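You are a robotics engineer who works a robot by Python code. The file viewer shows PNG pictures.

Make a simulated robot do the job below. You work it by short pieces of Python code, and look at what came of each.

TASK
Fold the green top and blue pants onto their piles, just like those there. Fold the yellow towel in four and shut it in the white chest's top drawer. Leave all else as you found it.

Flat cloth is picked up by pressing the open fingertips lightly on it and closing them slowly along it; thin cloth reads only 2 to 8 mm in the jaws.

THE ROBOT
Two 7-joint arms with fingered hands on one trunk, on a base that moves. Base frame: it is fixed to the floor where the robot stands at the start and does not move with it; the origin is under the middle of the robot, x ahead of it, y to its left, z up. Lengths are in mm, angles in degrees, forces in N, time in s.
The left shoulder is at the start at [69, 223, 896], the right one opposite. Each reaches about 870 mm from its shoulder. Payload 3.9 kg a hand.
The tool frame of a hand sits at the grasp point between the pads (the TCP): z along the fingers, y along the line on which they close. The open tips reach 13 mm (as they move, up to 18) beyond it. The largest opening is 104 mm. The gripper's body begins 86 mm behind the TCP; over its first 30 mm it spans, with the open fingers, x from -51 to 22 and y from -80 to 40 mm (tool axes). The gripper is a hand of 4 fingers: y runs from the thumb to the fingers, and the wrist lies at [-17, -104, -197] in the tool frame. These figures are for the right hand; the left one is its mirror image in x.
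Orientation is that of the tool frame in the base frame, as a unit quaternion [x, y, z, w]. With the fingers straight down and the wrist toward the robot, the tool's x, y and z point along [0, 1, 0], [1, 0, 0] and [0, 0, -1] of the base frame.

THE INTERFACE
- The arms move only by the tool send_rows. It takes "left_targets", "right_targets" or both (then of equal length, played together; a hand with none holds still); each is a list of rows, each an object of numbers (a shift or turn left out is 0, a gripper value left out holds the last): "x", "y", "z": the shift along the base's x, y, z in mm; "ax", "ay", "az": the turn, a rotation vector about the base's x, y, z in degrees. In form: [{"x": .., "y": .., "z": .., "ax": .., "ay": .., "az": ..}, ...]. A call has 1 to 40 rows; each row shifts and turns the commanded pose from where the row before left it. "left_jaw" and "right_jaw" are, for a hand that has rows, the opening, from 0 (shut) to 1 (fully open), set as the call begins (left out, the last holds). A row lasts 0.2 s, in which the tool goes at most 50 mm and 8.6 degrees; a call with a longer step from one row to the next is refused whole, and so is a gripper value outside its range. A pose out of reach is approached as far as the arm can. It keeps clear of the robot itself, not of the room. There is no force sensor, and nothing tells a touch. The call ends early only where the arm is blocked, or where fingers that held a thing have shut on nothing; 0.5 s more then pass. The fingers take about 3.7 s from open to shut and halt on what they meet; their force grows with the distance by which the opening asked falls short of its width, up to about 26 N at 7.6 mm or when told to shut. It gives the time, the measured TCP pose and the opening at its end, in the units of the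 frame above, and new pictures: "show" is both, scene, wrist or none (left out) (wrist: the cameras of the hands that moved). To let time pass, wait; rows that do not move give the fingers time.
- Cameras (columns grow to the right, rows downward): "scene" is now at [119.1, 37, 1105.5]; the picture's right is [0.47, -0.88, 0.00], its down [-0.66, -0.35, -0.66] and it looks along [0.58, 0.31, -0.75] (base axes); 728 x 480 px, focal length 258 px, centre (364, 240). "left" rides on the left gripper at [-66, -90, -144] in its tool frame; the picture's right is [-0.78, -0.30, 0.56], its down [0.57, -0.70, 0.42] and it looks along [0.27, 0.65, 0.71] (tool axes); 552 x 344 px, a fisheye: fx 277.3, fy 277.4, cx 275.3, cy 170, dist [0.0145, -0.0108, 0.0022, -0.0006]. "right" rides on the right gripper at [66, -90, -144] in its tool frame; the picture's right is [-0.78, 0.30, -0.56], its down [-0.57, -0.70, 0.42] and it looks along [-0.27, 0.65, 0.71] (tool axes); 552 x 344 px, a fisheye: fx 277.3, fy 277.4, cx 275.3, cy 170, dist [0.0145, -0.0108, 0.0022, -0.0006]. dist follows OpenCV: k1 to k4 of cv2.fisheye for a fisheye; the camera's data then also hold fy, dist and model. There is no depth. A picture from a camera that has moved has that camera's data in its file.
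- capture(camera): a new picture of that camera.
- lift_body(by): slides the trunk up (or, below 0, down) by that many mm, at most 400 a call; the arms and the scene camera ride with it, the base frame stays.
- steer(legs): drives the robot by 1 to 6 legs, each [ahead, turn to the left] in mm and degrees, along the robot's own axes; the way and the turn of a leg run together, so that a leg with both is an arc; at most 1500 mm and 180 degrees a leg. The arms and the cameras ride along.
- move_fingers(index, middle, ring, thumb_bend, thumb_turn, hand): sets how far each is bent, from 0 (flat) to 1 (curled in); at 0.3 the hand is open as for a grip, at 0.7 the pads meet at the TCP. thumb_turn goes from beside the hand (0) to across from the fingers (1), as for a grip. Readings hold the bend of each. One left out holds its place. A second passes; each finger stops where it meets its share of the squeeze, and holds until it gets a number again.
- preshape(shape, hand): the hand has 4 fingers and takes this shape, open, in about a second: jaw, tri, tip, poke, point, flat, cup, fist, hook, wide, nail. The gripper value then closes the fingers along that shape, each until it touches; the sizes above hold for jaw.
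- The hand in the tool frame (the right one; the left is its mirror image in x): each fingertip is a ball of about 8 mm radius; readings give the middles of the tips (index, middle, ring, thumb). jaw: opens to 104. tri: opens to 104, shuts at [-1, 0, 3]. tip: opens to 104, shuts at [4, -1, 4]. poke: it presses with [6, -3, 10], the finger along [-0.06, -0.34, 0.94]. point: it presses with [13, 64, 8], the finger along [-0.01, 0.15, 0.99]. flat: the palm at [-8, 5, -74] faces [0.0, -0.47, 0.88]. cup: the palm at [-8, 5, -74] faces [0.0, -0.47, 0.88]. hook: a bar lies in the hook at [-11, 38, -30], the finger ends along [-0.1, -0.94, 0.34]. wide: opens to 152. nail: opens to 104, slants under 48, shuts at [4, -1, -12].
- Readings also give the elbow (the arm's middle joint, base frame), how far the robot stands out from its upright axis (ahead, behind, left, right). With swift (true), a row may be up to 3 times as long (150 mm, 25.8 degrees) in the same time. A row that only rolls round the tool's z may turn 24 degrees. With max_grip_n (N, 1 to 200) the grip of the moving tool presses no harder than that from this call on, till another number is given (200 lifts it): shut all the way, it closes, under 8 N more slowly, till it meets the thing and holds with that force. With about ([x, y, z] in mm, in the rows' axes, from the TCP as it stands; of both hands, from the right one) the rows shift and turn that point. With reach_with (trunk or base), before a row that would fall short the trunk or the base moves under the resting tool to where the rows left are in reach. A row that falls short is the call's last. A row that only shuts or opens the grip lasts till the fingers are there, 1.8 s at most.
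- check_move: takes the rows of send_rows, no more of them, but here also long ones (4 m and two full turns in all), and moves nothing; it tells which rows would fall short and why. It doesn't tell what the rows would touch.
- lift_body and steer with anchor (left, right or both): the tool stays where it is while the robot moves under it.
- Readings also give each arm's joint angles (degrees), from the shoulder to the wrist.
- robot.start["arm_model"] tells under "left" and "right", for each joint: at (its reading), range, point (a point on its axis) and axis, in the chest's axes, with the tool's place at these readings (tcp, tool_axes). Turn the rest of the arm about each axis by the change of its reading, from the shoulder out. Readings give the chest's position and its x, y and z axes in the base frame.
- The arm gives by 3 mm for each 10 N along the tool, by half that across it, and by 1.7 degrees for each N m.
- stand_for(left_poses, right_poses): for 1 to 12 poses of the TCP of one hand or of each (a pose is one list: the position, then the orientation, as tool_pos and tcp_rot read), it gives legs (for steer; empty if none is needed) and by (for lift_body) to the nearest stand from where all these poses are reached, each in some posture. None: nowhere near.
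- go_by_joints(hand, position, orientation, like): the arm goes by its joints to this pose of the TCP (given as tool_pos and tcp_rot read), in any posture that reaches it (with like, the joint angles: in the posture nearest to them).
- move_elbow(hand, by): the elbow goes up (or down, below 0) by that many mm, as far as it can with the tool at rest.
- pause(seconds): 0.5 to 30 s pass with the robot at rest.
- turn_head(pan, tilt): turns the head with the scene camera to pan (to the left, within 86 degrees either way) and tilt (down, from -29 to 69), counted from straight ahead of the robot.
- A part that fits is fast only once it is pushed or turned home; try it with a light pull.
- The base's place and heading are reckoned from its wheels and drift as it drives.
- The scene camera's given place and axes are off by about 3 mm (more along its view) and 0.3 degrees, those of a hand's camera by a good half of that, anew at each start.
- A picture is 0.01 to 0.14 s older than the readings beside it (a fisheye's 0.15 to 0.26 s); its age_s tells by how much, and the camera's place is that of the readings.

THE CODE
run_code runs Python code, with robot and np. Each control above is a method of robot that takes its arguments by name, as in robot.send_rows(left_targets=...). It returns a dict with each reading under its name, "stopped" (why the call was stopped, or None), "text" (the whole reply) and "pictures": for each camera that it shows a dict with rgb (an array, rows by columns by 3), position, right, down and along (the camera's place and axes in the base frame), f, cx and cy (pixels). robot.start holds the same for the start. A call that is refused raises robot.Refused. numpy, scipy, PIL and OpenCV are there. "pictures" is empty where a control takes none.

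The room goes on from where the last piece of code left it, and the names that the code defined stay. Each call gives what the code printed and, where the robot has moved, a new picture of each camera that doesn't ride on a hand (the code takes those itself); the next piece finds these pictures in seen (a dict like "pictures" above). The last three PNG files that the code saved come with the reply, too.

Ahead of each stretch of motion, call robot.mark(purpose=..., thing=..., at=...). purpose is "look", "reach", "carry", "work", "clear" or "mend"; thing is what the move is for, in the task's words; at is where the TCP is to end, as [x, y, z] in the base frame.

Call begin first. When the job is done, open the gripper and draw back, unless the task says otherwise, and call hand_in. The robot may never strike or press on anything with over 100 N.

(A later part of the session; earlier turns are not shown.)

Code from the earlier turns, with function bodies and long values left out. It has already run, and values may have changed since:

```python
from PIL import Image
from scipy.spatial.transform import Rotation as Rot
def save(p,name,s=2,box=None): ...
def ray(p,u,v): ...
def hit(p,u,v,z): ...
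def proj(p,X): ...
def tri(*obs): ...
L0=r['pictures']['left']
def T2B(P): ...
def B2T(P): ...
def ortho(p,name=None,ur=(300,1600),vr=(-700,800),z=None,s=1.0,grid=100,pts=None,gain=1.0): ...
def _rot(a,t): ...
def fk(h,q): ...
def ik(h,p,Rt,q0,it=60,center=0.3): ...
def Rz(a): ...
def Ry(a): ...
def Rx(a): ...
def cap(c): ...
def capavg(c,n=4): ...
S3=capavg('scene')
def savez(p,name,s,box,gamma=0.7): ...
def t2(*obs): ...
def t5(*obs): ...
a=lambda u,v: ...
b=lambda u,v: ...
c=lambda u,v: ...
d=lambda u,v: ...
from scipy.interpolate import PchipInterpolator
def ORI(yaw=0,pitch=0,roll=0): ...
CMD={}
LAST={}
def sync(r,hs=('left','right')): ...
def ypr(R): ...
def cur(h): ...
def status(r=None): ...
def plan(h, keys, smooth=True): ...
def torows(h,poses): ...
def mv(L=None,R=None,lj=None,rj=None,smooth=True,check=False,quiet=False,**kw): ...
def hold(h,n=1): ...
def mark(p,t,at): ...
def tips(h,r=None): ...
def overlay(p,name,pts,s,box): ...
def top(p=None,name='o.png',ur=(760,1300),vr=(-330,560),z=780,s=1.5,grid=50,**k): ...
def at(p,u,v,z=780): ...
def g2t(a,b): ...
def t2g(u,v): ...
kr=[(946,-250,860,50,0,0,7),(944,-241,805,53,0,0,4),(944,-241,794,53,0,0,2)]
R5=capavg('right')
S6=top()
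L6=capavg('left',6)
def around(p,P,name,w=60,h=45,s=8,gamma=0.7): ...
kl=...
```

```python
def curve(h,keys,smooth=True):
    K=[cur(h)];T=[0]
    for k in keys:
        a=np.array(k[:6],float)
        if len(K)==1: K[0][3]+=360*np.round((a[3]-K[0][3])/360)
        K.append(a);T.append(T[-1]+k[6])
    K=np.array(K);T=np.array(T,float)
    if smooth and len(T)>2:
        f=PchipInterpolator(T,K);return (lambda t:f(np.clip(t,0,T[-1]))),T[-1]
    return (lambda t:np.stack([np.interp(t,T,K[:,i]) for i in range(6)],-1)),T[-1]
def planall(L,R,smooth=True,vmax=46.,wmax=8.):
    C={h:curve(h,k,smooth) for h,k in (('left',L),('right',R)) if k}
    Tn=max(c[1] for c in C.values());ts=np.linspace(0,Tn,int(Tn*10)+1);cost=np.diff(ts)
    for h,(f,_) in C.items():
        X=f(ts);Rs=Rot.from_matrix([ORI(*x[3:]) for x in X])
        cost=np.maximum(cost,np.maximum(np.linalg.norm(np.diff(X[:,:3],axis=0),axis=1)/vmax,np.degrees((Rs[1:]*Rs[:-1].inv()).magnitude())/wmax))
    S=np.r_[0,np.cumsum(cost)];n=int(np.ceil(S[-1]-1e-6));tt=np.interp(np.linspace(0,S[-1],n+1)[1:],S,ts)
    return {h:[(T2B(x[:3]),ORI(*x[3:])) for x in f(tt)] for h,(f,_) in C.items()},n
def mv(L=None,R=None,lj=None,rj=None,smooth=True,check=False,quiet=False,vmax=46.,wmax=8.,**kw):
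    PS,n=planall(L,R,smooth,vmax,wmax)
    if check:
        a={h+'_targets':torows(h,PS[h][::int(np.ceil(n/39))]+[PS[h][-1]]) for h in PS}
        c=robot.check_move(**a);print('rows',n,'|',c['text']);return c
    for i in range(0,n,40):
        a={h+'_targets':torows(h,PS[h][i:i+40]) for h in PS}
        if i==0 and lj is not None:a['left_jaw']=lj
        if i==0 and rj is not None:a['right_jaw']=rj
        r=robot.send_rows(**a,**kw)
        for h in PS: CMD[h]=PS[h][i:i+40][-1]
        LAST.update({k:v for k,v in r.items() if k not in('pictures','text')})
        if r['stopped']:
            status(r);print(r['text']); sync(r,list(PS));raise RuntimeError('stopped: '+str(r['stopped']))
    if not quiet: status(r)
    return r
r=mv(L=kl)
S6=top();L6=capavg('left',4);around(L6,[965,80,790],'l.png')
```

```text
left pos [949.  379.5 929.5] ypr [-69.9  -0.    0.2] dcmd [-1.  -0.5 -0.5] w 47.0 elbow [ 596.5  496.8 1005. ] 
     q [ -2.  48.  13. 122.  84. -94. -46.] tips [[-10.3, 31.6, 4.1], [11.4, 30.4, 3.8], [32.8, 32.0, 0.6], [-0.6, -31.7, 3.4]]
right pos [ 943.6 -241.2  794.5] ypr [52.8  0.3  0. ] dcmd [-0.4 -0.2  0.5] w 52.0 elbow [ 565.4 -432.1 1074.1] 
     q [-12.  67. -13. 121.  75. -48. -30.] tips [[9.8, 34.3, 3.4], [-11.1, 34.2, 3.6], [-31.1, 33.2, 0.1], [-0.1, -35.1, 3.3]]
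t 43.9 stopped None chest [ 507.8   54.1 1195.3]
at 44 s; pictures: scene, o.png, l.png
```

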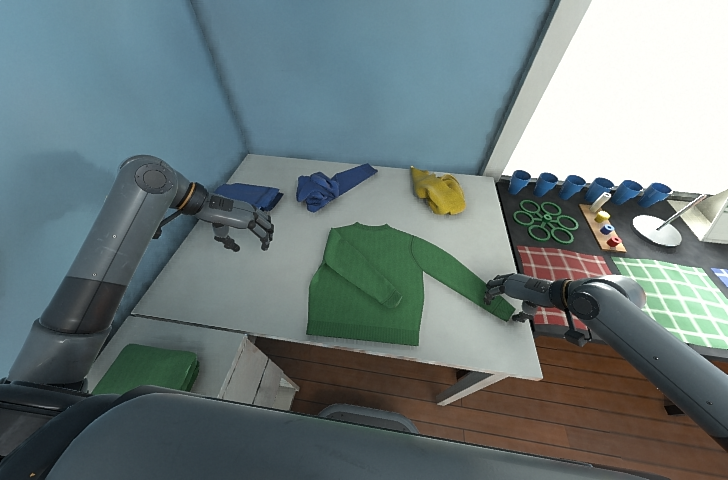

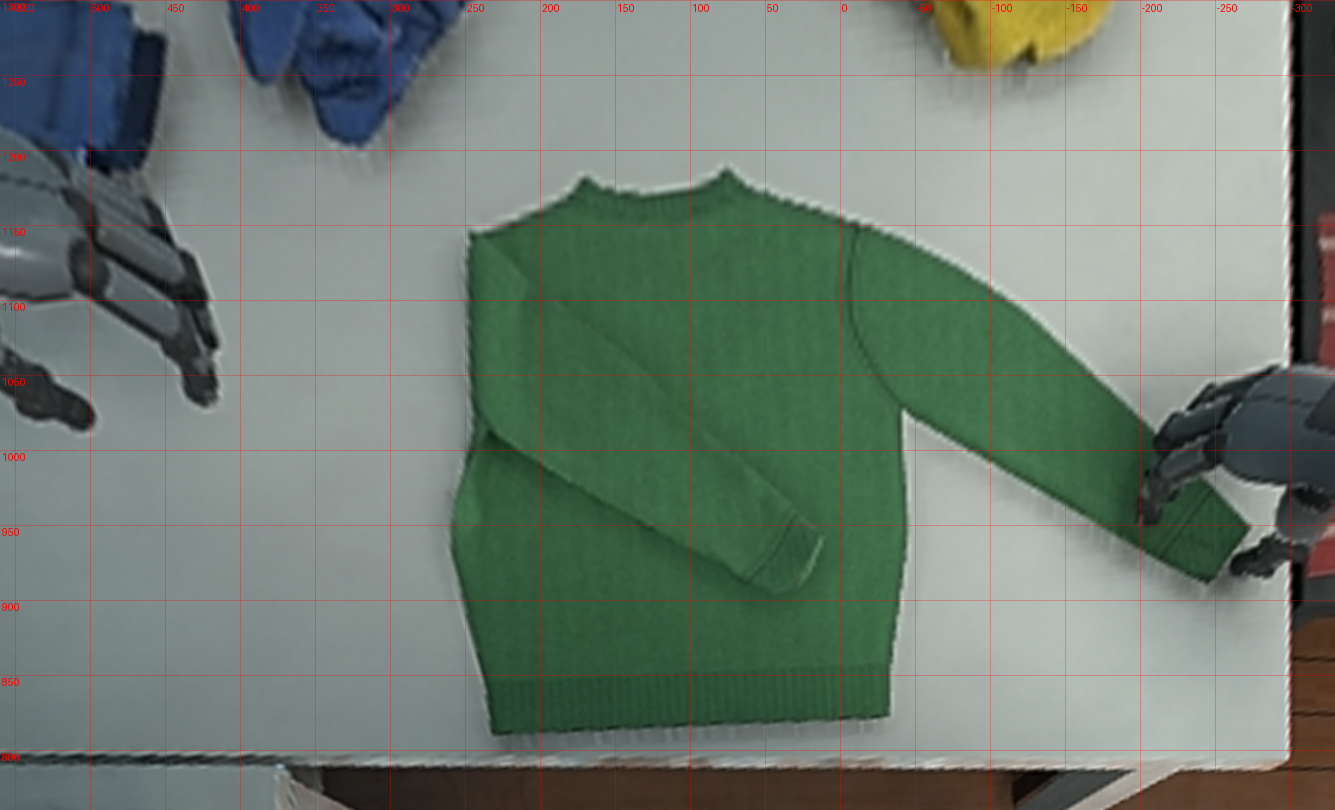

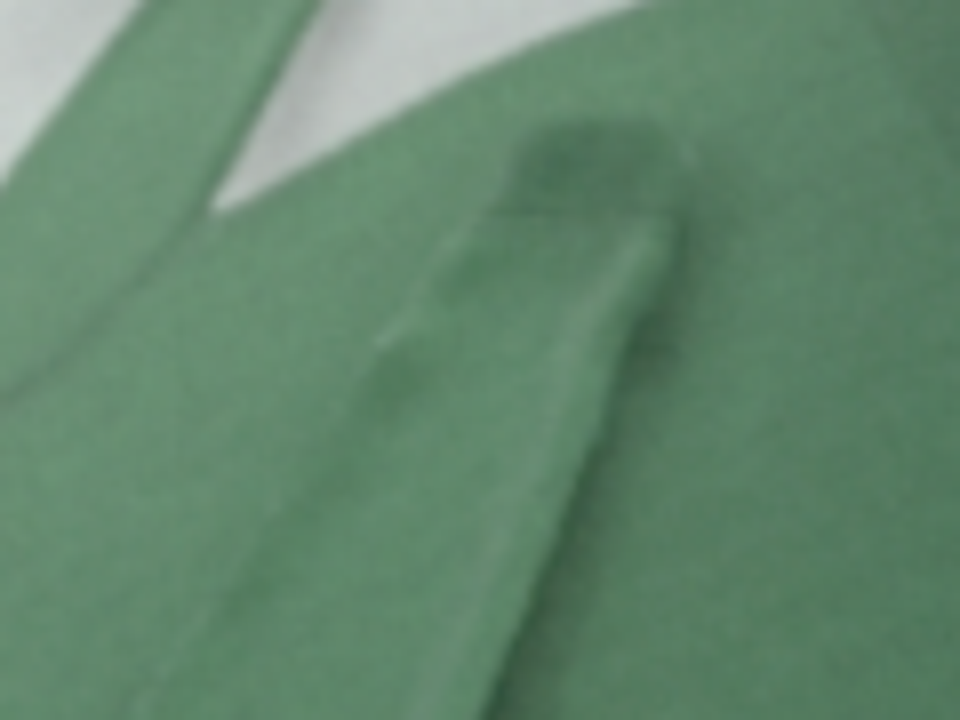

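```python
mark('work','green top (right cuff)',[944,-241,791])
r=mv(R=[(944,-241,791,53,0,0,1)],quiet=True)
r=mv(R=hold('right',1),rj=0.0)
R5=capavg('right');overlay(R5,'r.png',tips('right'),5,(170,130,350,320));S6=top()
```

```text
left pos [949.3 380.4 929.5] ypr [-69.9  -0.    0.2] dcmd [-0.7  0.4 -0.5] w 47.0 elbow [ 597.8  496.3 1005.1] 
     q [ -2.  48.  13. 121.  84. -94. -46.] tips [[-10.3, 31.6, 4.1], [11.4, 30.4, 3.8], [32.8, 32.0, 0.6], [-0.6, -31.7, 3.4]]
right pos [ 944.6 -239.2  794.7] ypr [52.8  0.4 -0.2] dcmd [0.6 1.8 3.7] w 0.0 elbow [ 565.  -431.1 1072.9] 
     q [-12.  67. -13. 121.  75. -48. -30.] tips [[6.9, 6.6, 4.8], [-11.3, 5.9, 3.9], [-29.5, -0.2, 2.1], [-1.1, -7.7, 3.6]]
t 47.6 stopped None chest [ 507.5   55.2 1195.3]
at 48 s; pictures: scene, r.png, o.png
```

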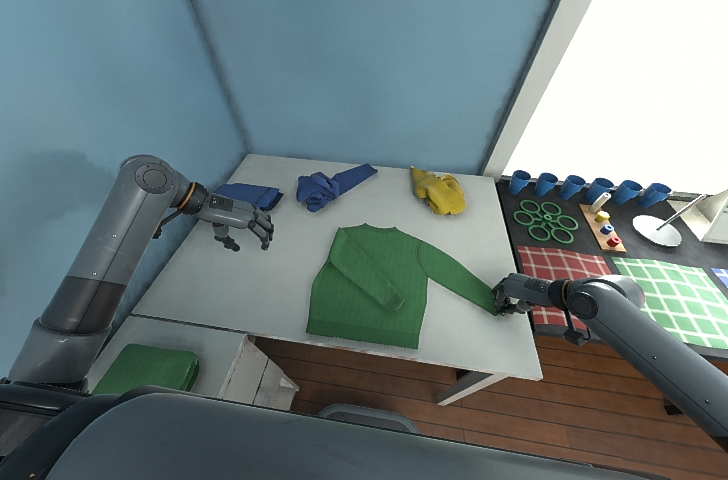

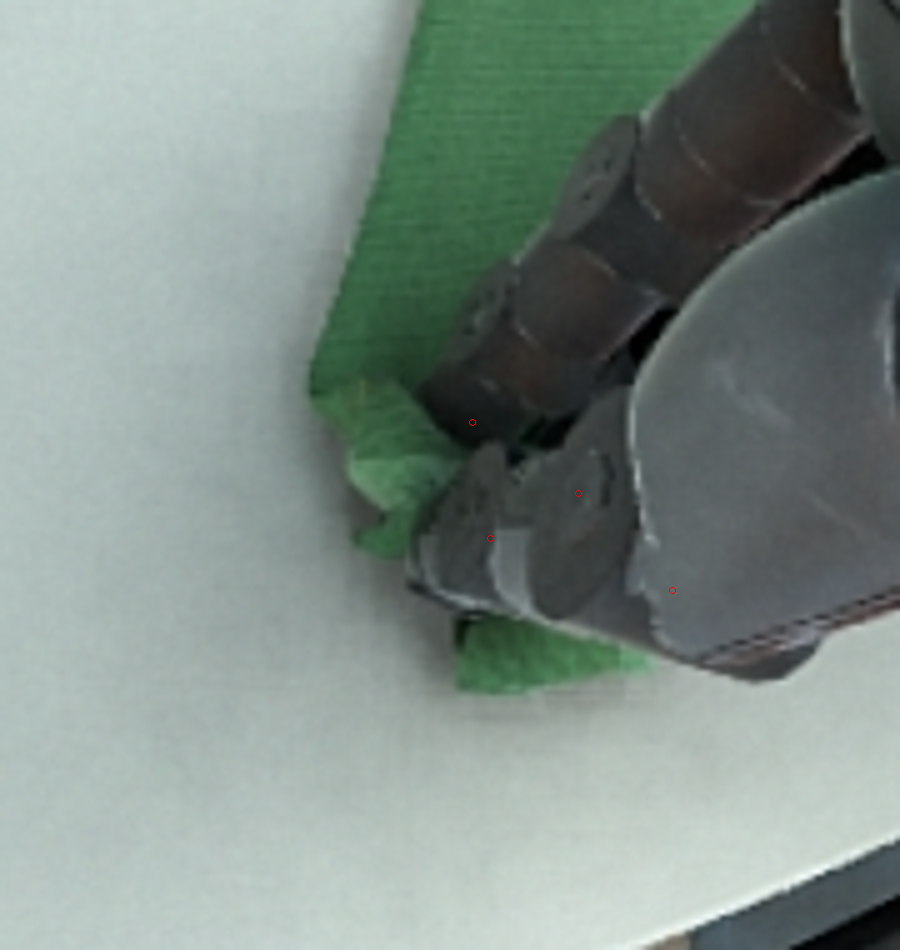

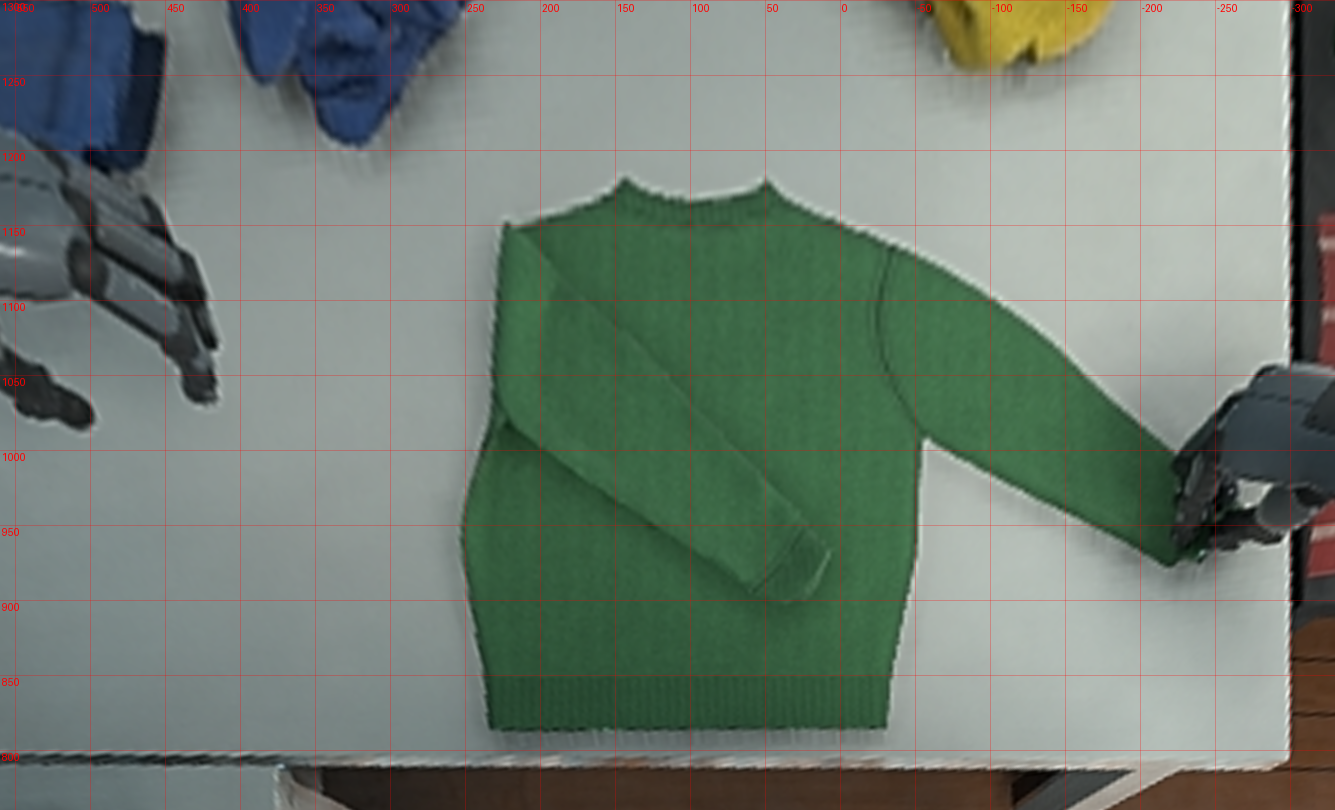

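```python
G=dict(o=np.array([814.,102.]),a=-1.0)
mark('work','green top (fold right sleeve in)',g2t(136,35)+(812,))
k=[g2t(136,-326)+(825,55,0,0,3),g2t(136,-268)+(890,67,-2,0,3),g2t(136,-183)+(925,84,-4,0,3),g2t(136,-98)+(912,100,-4,0,3),g2t(136,-13)+(860,116,-2,0,3),g2t(134,36)+(812,122,0,0,4)]
mv(R=k,check=True)
r=mv(R=k)
R5=capavg('right');save(R5,'r.png');S6=top();save(cap('left'),'l.png')
```

```text
rows 19 | every row is in reach
right fingertips at the last pose, as now bent (base frame): [[926.0, -208.0, 807.0], [944.0, -205.0, 808.0], [963.0, -207.0, 811.0], [937.0, -221.0, 808.0]]
left pos [949.6 379.9 929.4] ypr [-69.9  -0.    0.2] dcmd [-0.4 -0.1 -0.6] w 47.0 elbow [ 597.8  496.3 1005.1] 
     q [ -2.  48.  13. 121.  84. -94. -46.] tips [[-10.3, 31.6, 4.1], [11.4, 30.4, 3.8], [32.8, 32.0, 0.6], [-0.6, -31.7, 3.4]]
right pos [948.7 135.6 812.1] ypr [121.8  -0.2   0. ] dcmd [ 0.1 -0.1  0.1] w 0.0 elbow [ 811.2 -229.7 1018.9] 
     q [ 45.  24. -56.  94.  81. -76. -57.] tips [[6.9, 6.6, 4.8], [-11.3, 5.9, 3.9], [-29.5, -0.2, 2.1], [-2.5, -7.1, 2.9]]
t 51.9 stopped None chest [ 507.9   54.7 1195.3]
at 52 s; pictures: scene, r.png, o.png, l.png
```

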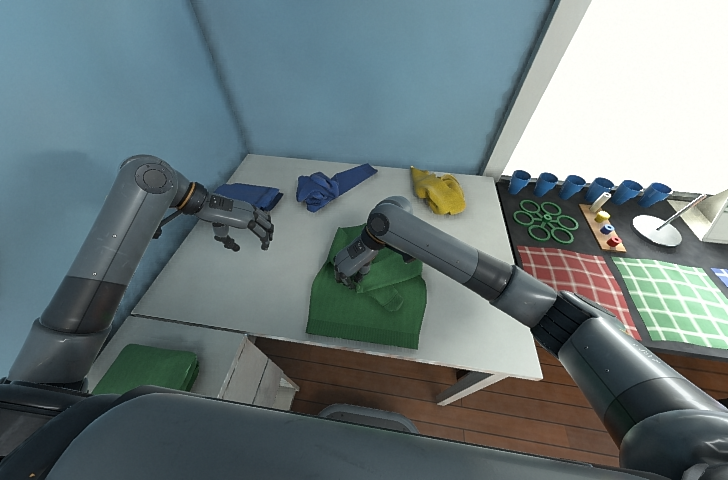

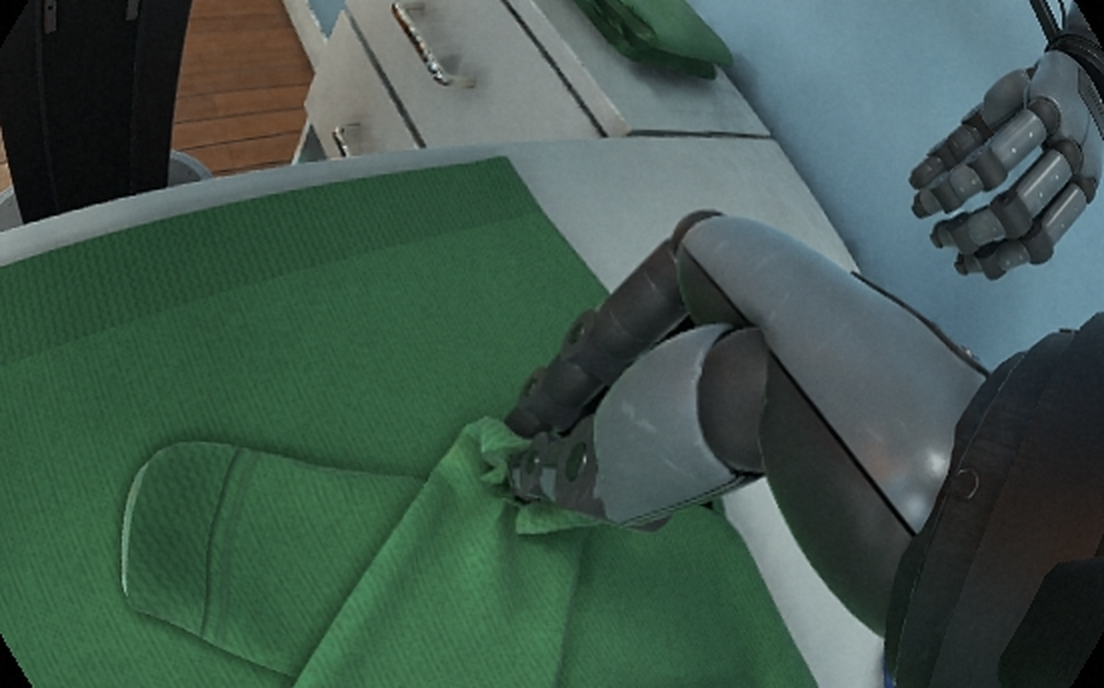

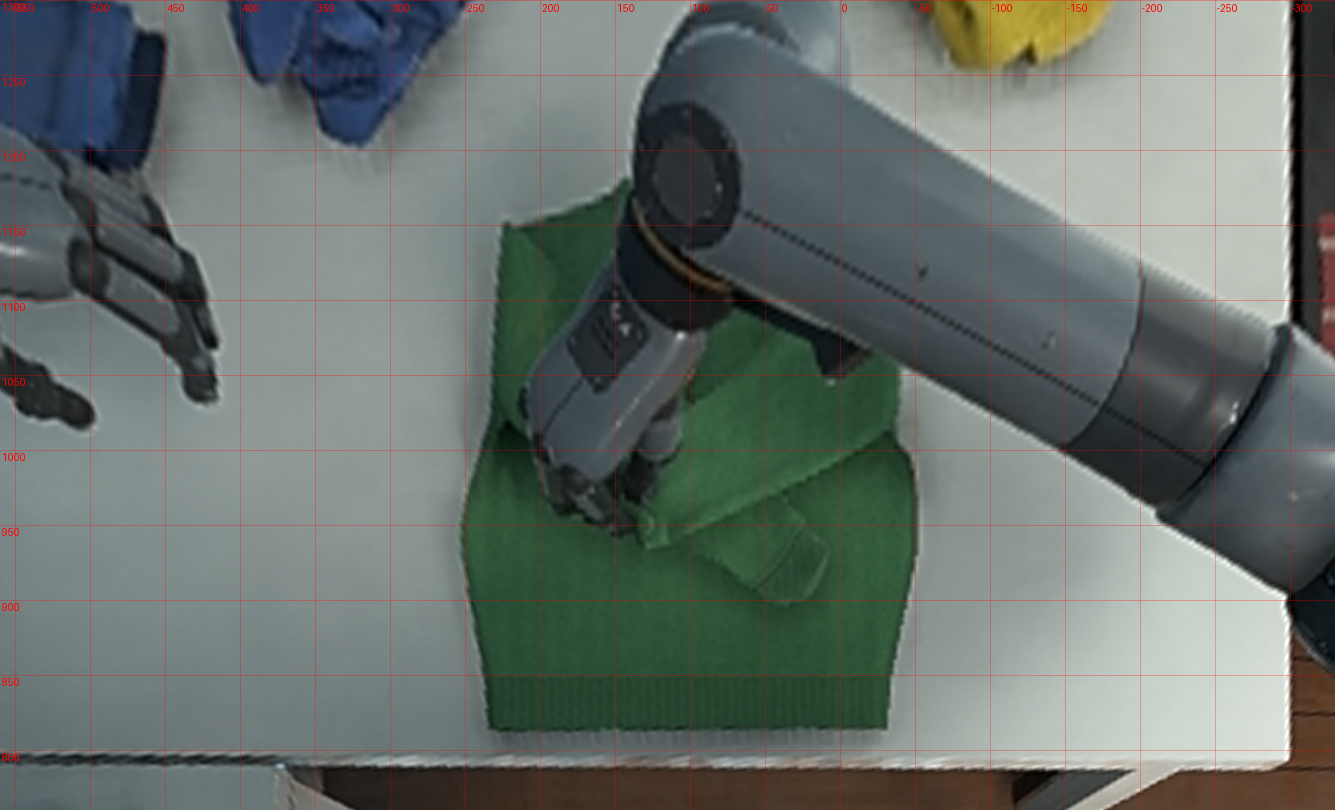

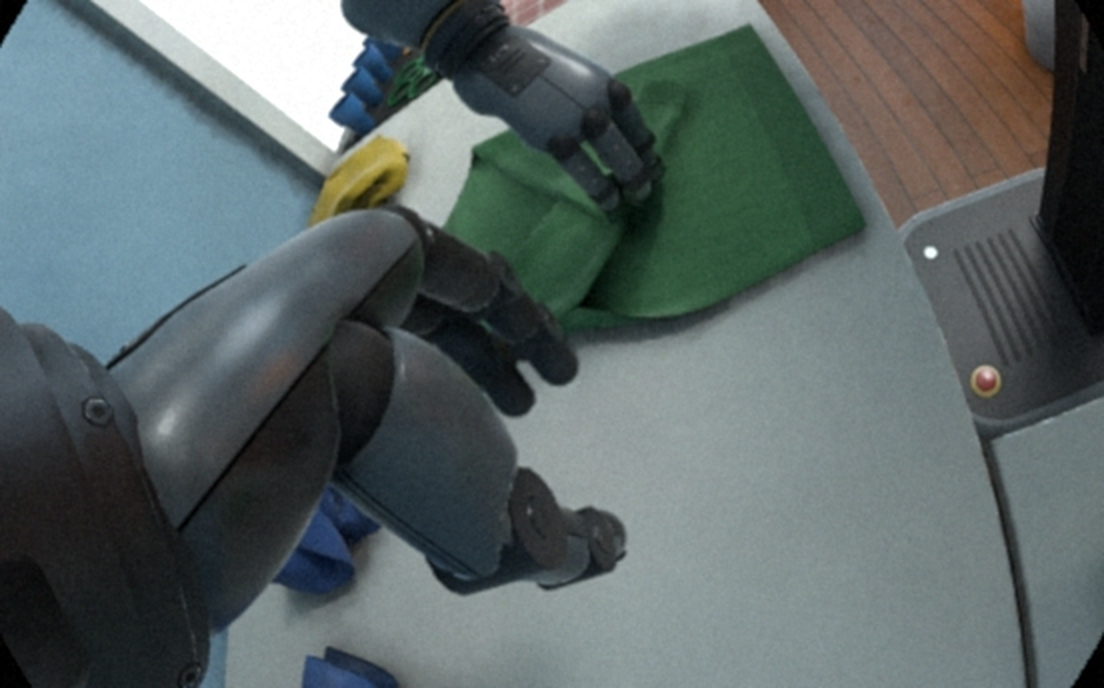

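```python
savez(L0,'l.png',9,(255,0,385,70),0.6);savez(R5,'r.png',10,(275,0,385,55),0.6);savez(S3,'s.png',10,(80,335,210,400),0.6)
```

```text
at 52 s; pictures: l.png, r.png, s.png
```

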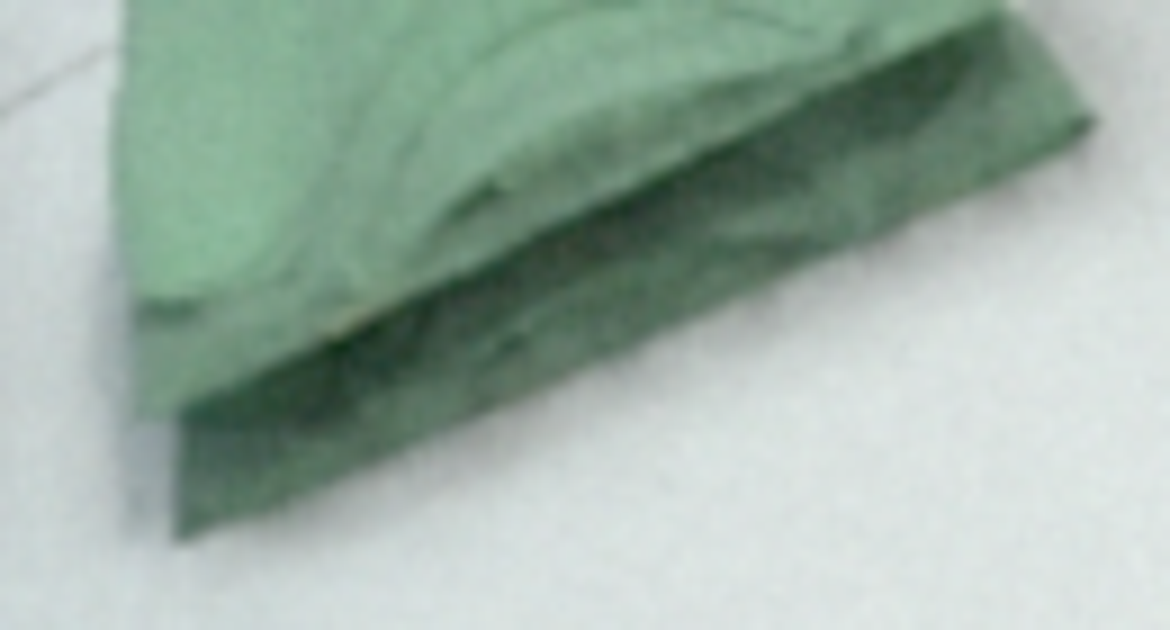

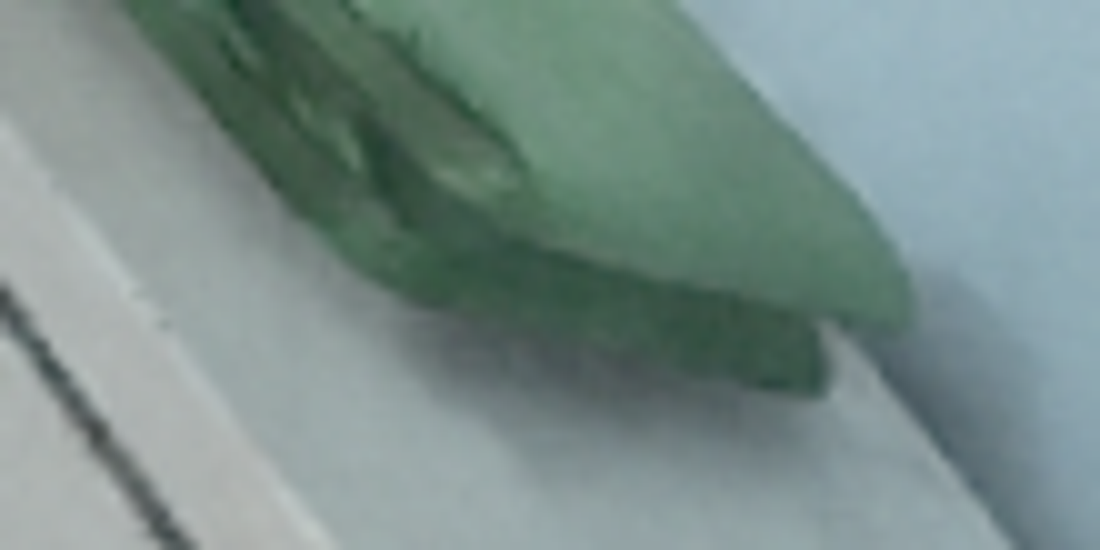

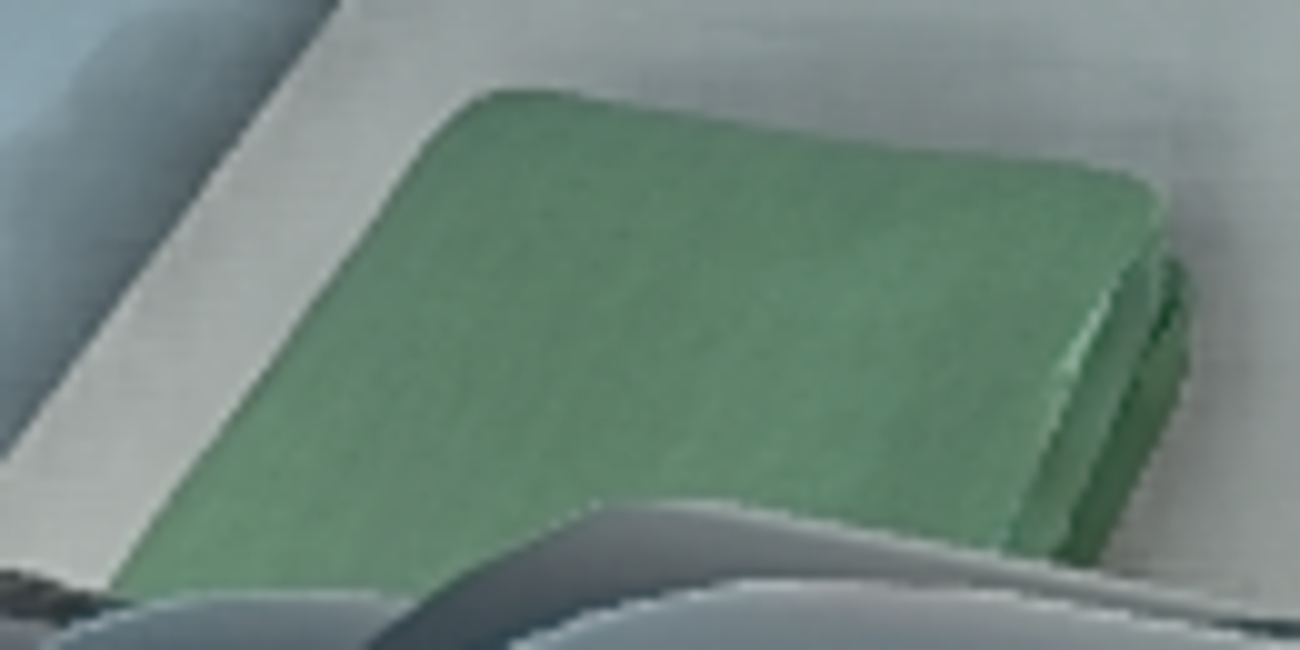

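```python
d=np.array([np.cos(np.radians(122)),np.sin(np.radians(122))]);p0=cur('right')[:2]
mark('work','green top (smooth right cuff)',tuple(p0+75*d)+(808,))
r=mv(R=[tuple(p0)+(814,122,8,0,4)],rj=0.45,quiet=True)
r=mv(R=[tuple(p0+25*d)+(811,122,10,0,2),tuple(p0+75*d)+(808,122,10,0,4),tuple(p0+80*d)+(850,118,5,0,2)],quiet=True)
mark('clear','green top',[1000,-90,900])
r=mv(R=[(1000,-110,900,90,0,0,7)],rj=0.35)
S6=top();save(cap('left'),'l.png');save(cap('right'),'r.png')
```

```text
left pos [949.6 380.2 929.2] ypr [-69.9  -0.    0.2] dcmd [-0.4  0.2 -0.8] w 47.0 elbow [ 597.8  496.3 1005.1] 
     q [ -2.  48.  13. 121.  84. -94. -46.] tips [[-10.3, 31.6, 4.1], [11.4, 30.4, 3.8], [32.8, 32.0, 0.6], [-0.6, -31.7, 3.4]]
right pos [ 999.4 -110.2  899.6] ypr [89.9 -0.1 -0.1] dcmd [-0.6 -0.2 -0.4] w 34.7 elbow [ 713.9 -394.2 1065.9] 
     q [ 26.  58. -27. 115.  92. -75. -46.] tips [[8.9, 25.7, 3.6], [-11.0, 26.0, 3.4], [-32.3, 27.0, -0.1], [0.5, -25.9, 2.0]]
t 57.4 stopped None chest [ 507.9   55.  1195.2]
at 57 s; pictures: scene, o.png, l.png, r.png
```

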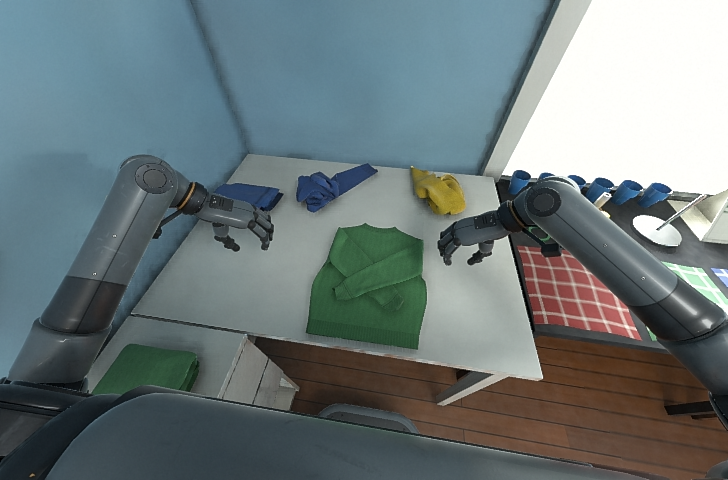

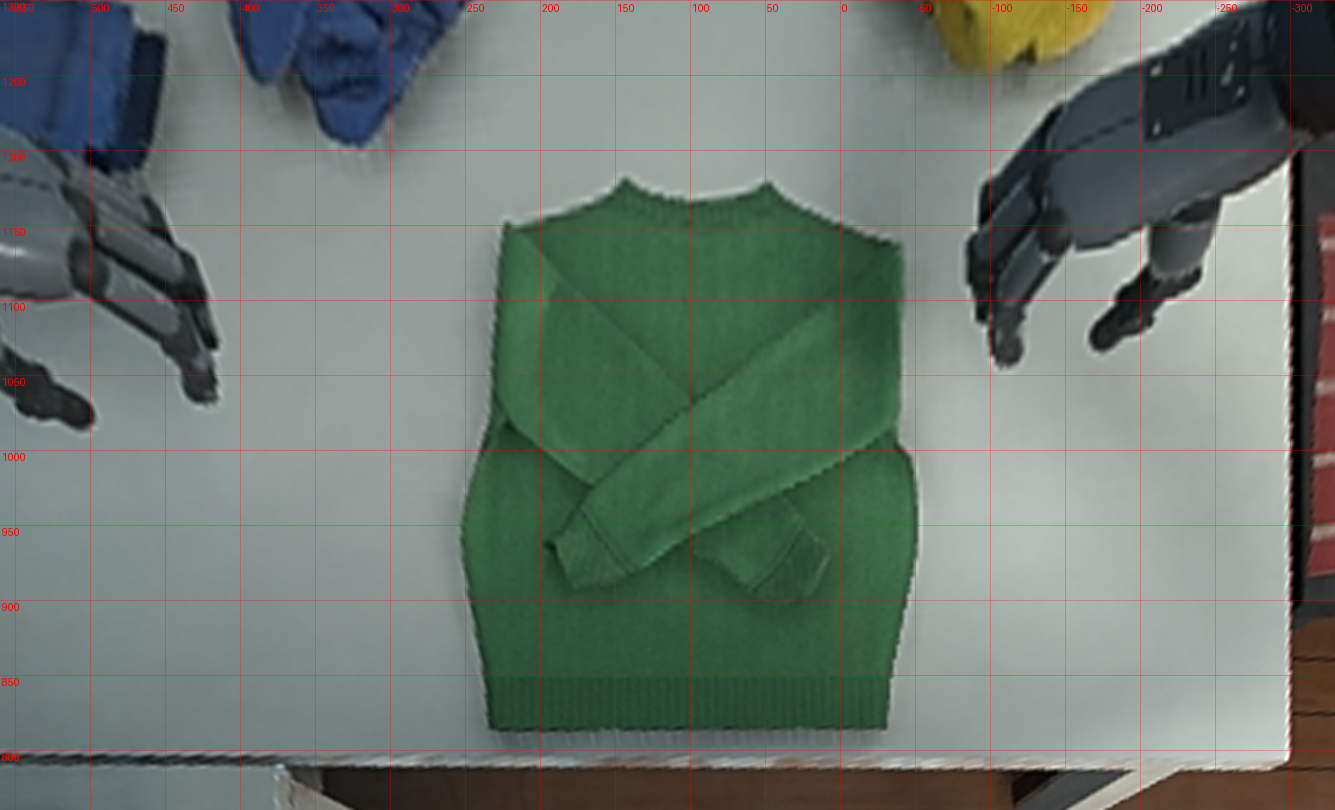

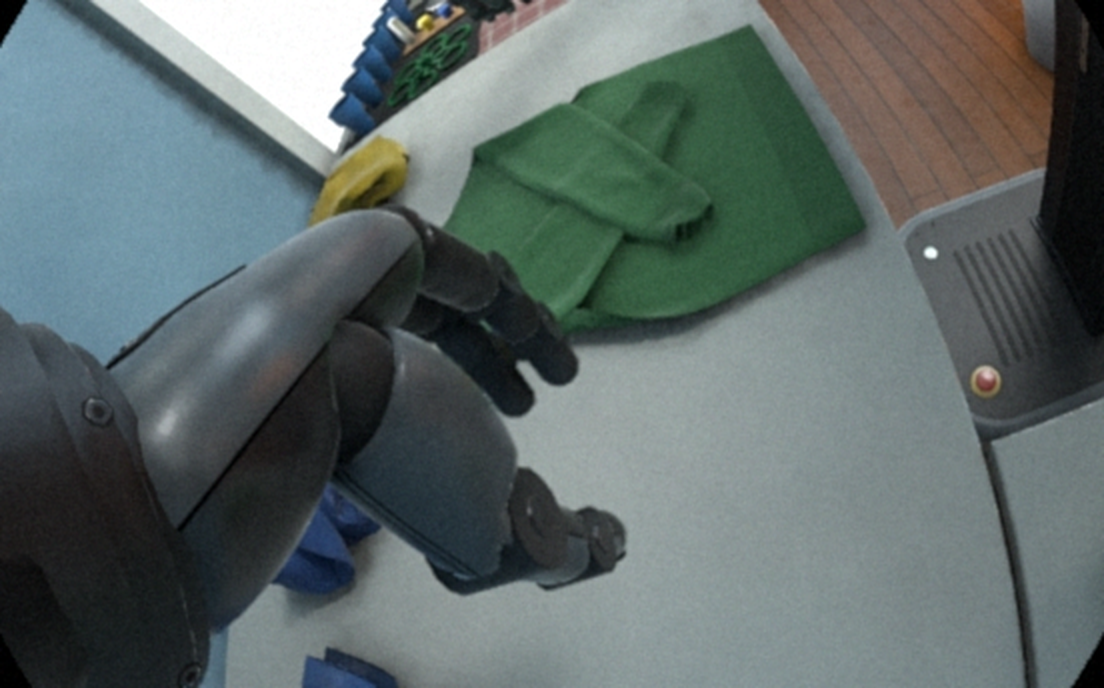

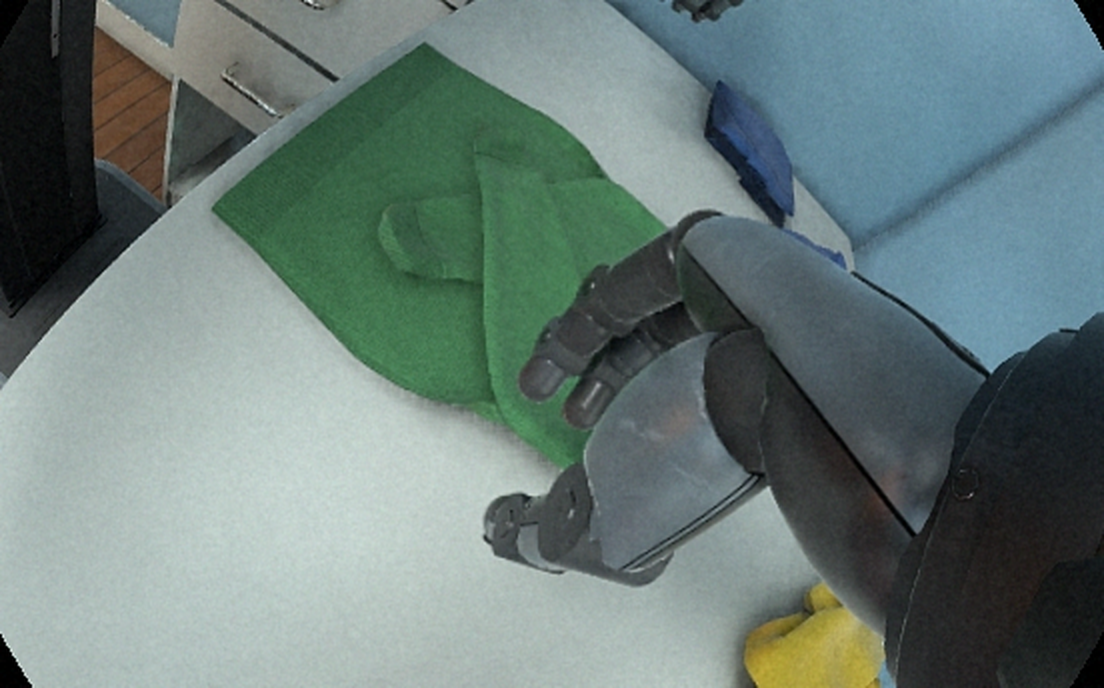

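```python
mark('reach','green top (left side edge)',[862,224,792])
kl=[(875,250,850,-88,10,0,5),(862,224,808,-90,12,0,3),(862,224,790,-90,12,0,4)]
kr=[(1065,170,870,90,-14,0,6),(1075,212,812,90,-18,0,3),(1075,212,793,90,-18,0,3)]
mv(L=kl,R=kr,check=True)
r=mv(L=kl,R=kr,lj=0.34)
def hands(s=4):
    global Lc,Rc
    Lc=capavg('left',3);Rc=capavg('right',3)
    a=Image.fromarray((255*(Lc['rgb']/255.)**.75).astype(np.uint8)).crop((210,120,400,330));b=Image.fromarray((255*(Rc['rgb']/255.)**.75).astype(np.uint8)).crop((152,120,342,330))
    I=Image.new('RGB',(380,210));I.paste(a,(0,0));I.paste(b,(190,0));I.resize((380*s,210*s),Image.BICUBIC).save('h.png')
hands();print(B2T(tips('left')),B2T(tips('right')))
```

```text
rows 13 | every row is in reach
left fingertips at the last pose, as now bent (base frame): [[864.0, -125.0, 792.0], [883.0, -133.0, 792.0], [903.0, -141.0, 796.0], [895.0, -71.0, 780.0]]
right fingertips at the last pose, as now bent (base frame): [[1079.0, -162.0, 781.0], [1098.0, -169.0, 781.0], [1118.0, -174.0, 785.0], [1070.0, -211.0, 798.0]]
left pos [861.2 224.2 795.4] ypr [-90.   11.4   0.2] dcmd [-0.8  0.2  5.4] w 35.6 elbow [534.2 441.8 959.1] 
     q [-14.  36.  -8. 126.  78. -82. -66.] tips [[-8.1, 25.1, 3.7], [11.5, 25.5, 4.1], [32.3, 26.3, 1.0], [0.7, -25.0, 1.2]]
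right pos [1074.   215.1  798.2] ypr [ 89.8 -17.5  -0.5] dcmd [-1.   3.1  5.2] w 34.9 elbow [ 849.3  -69.5 1097.1] 
     q [ 70.  -2. -69.  46.  77. -64. -33.] tips [[8.5, 24.4, 3.3], [-10.9, 25.2, 3.1], [-32.3, 27.0, -0.1], [0.4, -26.8, 3.4]]
t 60.5 stopped None chest [ 505.8   54.2 1195.3]
[[853.2 198.9 796.7]
 [872.8 198.4 796.5]
 [893.6 198.3 799.8]
 [861.9 248.5 789.3]] [[1065.6  237.3  787.7]
 [1085.   238.2  787.8]
 [1106.3  240.8  790.4]
 [1073.5  188.5  803. ]]
at 60 s; pictures: scene, h.png
```

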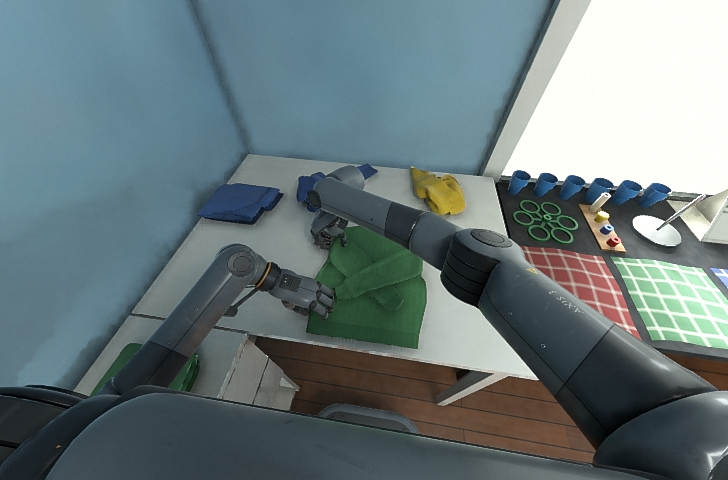

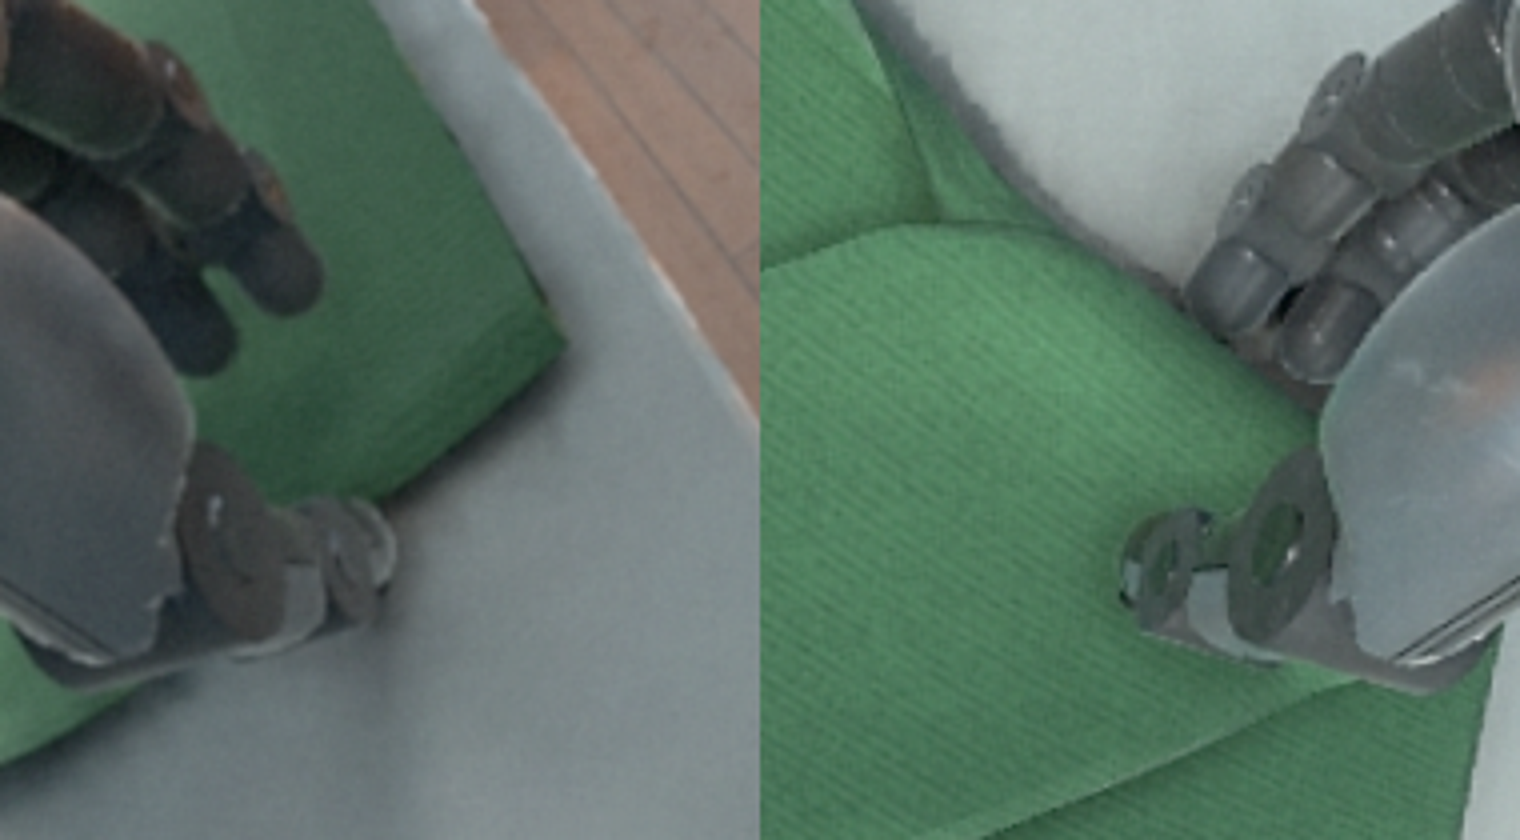

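```python
mark('work','green top (pinch left side edge)',[862,207,790])
r=mv(L=[(862,224,790,-90,3,0,3)],R=[(1075,213,790.5,90,-5,0,3)])
r=mv(L=[(862,207,790,-90,3,0,6),(862,207,790,-90,3,0,3)],R=[(1075,196,791.5,90,-5,0,6),(1075,196,791.5,90,-5,0,3)],lj=0,rj=0,smooth=False)
hands();S6=top()
```

```text
left pos [861.5 221.3 792.8] ypr [-90.2   3.1   0.5] dcmd [-0.5 -2.7  2.8] w 33.8 elbow [543.6 447.6 962. ] 
     q [-12.  38. -14. 129.  68. -82. -59.] tips [[-8.1, 25.1, 3.7], [11.5, 25.5, 4.1], [32.3, 26.3, 1.0], [0.0, -25.4, 2.7]]
right pos [1075.   212.4  794.9] ypr [90.1 -4.6 -0.2] dcmd [ 0.  -0.6  4.4] w 34.9 elbow [ 850.7 -121.2 1069.9] 
     q [ 63.   6. -64.  58.  78. -57. -37.] tips [[9.3, 25.4, 3.7], [-11.8, 26.3, 4.3], [-32.3, 27.0, -0.1], [0.4, -26.8, 3.4]]
t 61.6 stopped None chest [ 506.8   52.7 1195.1]
left pos [861.4 206.9 792. ] ypr [-90.1   3.    0.2] dcmd [-0.6 -0.1  2. ] w 0.0 elbow [549.2 444.3 957.9] 
     q [-11.  37. -16. 129.  66. -82. -57.] tips [[-6.4, 2.1, 3.7], [10.7, 2.4, 3.6], [29.0, -0.6, 0.9], [0.7, -11.5, 3.8]]
right pos [1074.3  196.8  794.5] ypr [90.1 -5.1 -0.2] dcmd [-0.7  0.8  3. ] w 0.0 elbow [ 851.2 -138.  1067. ] 
     q [ 61.  10. -64.  62.  78. -57. -36.] tips [[7.4, 5.9, 5.5], [-10.5, 5.3, 4.9], [-28.9, 1.0, 0.8], [-1.0, -10.1, 2.5]]
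t 63.7 stopped None chest [ 506.7   54.3 1195.3]
at 66 s; pictures: scene, h.png, o.png
```

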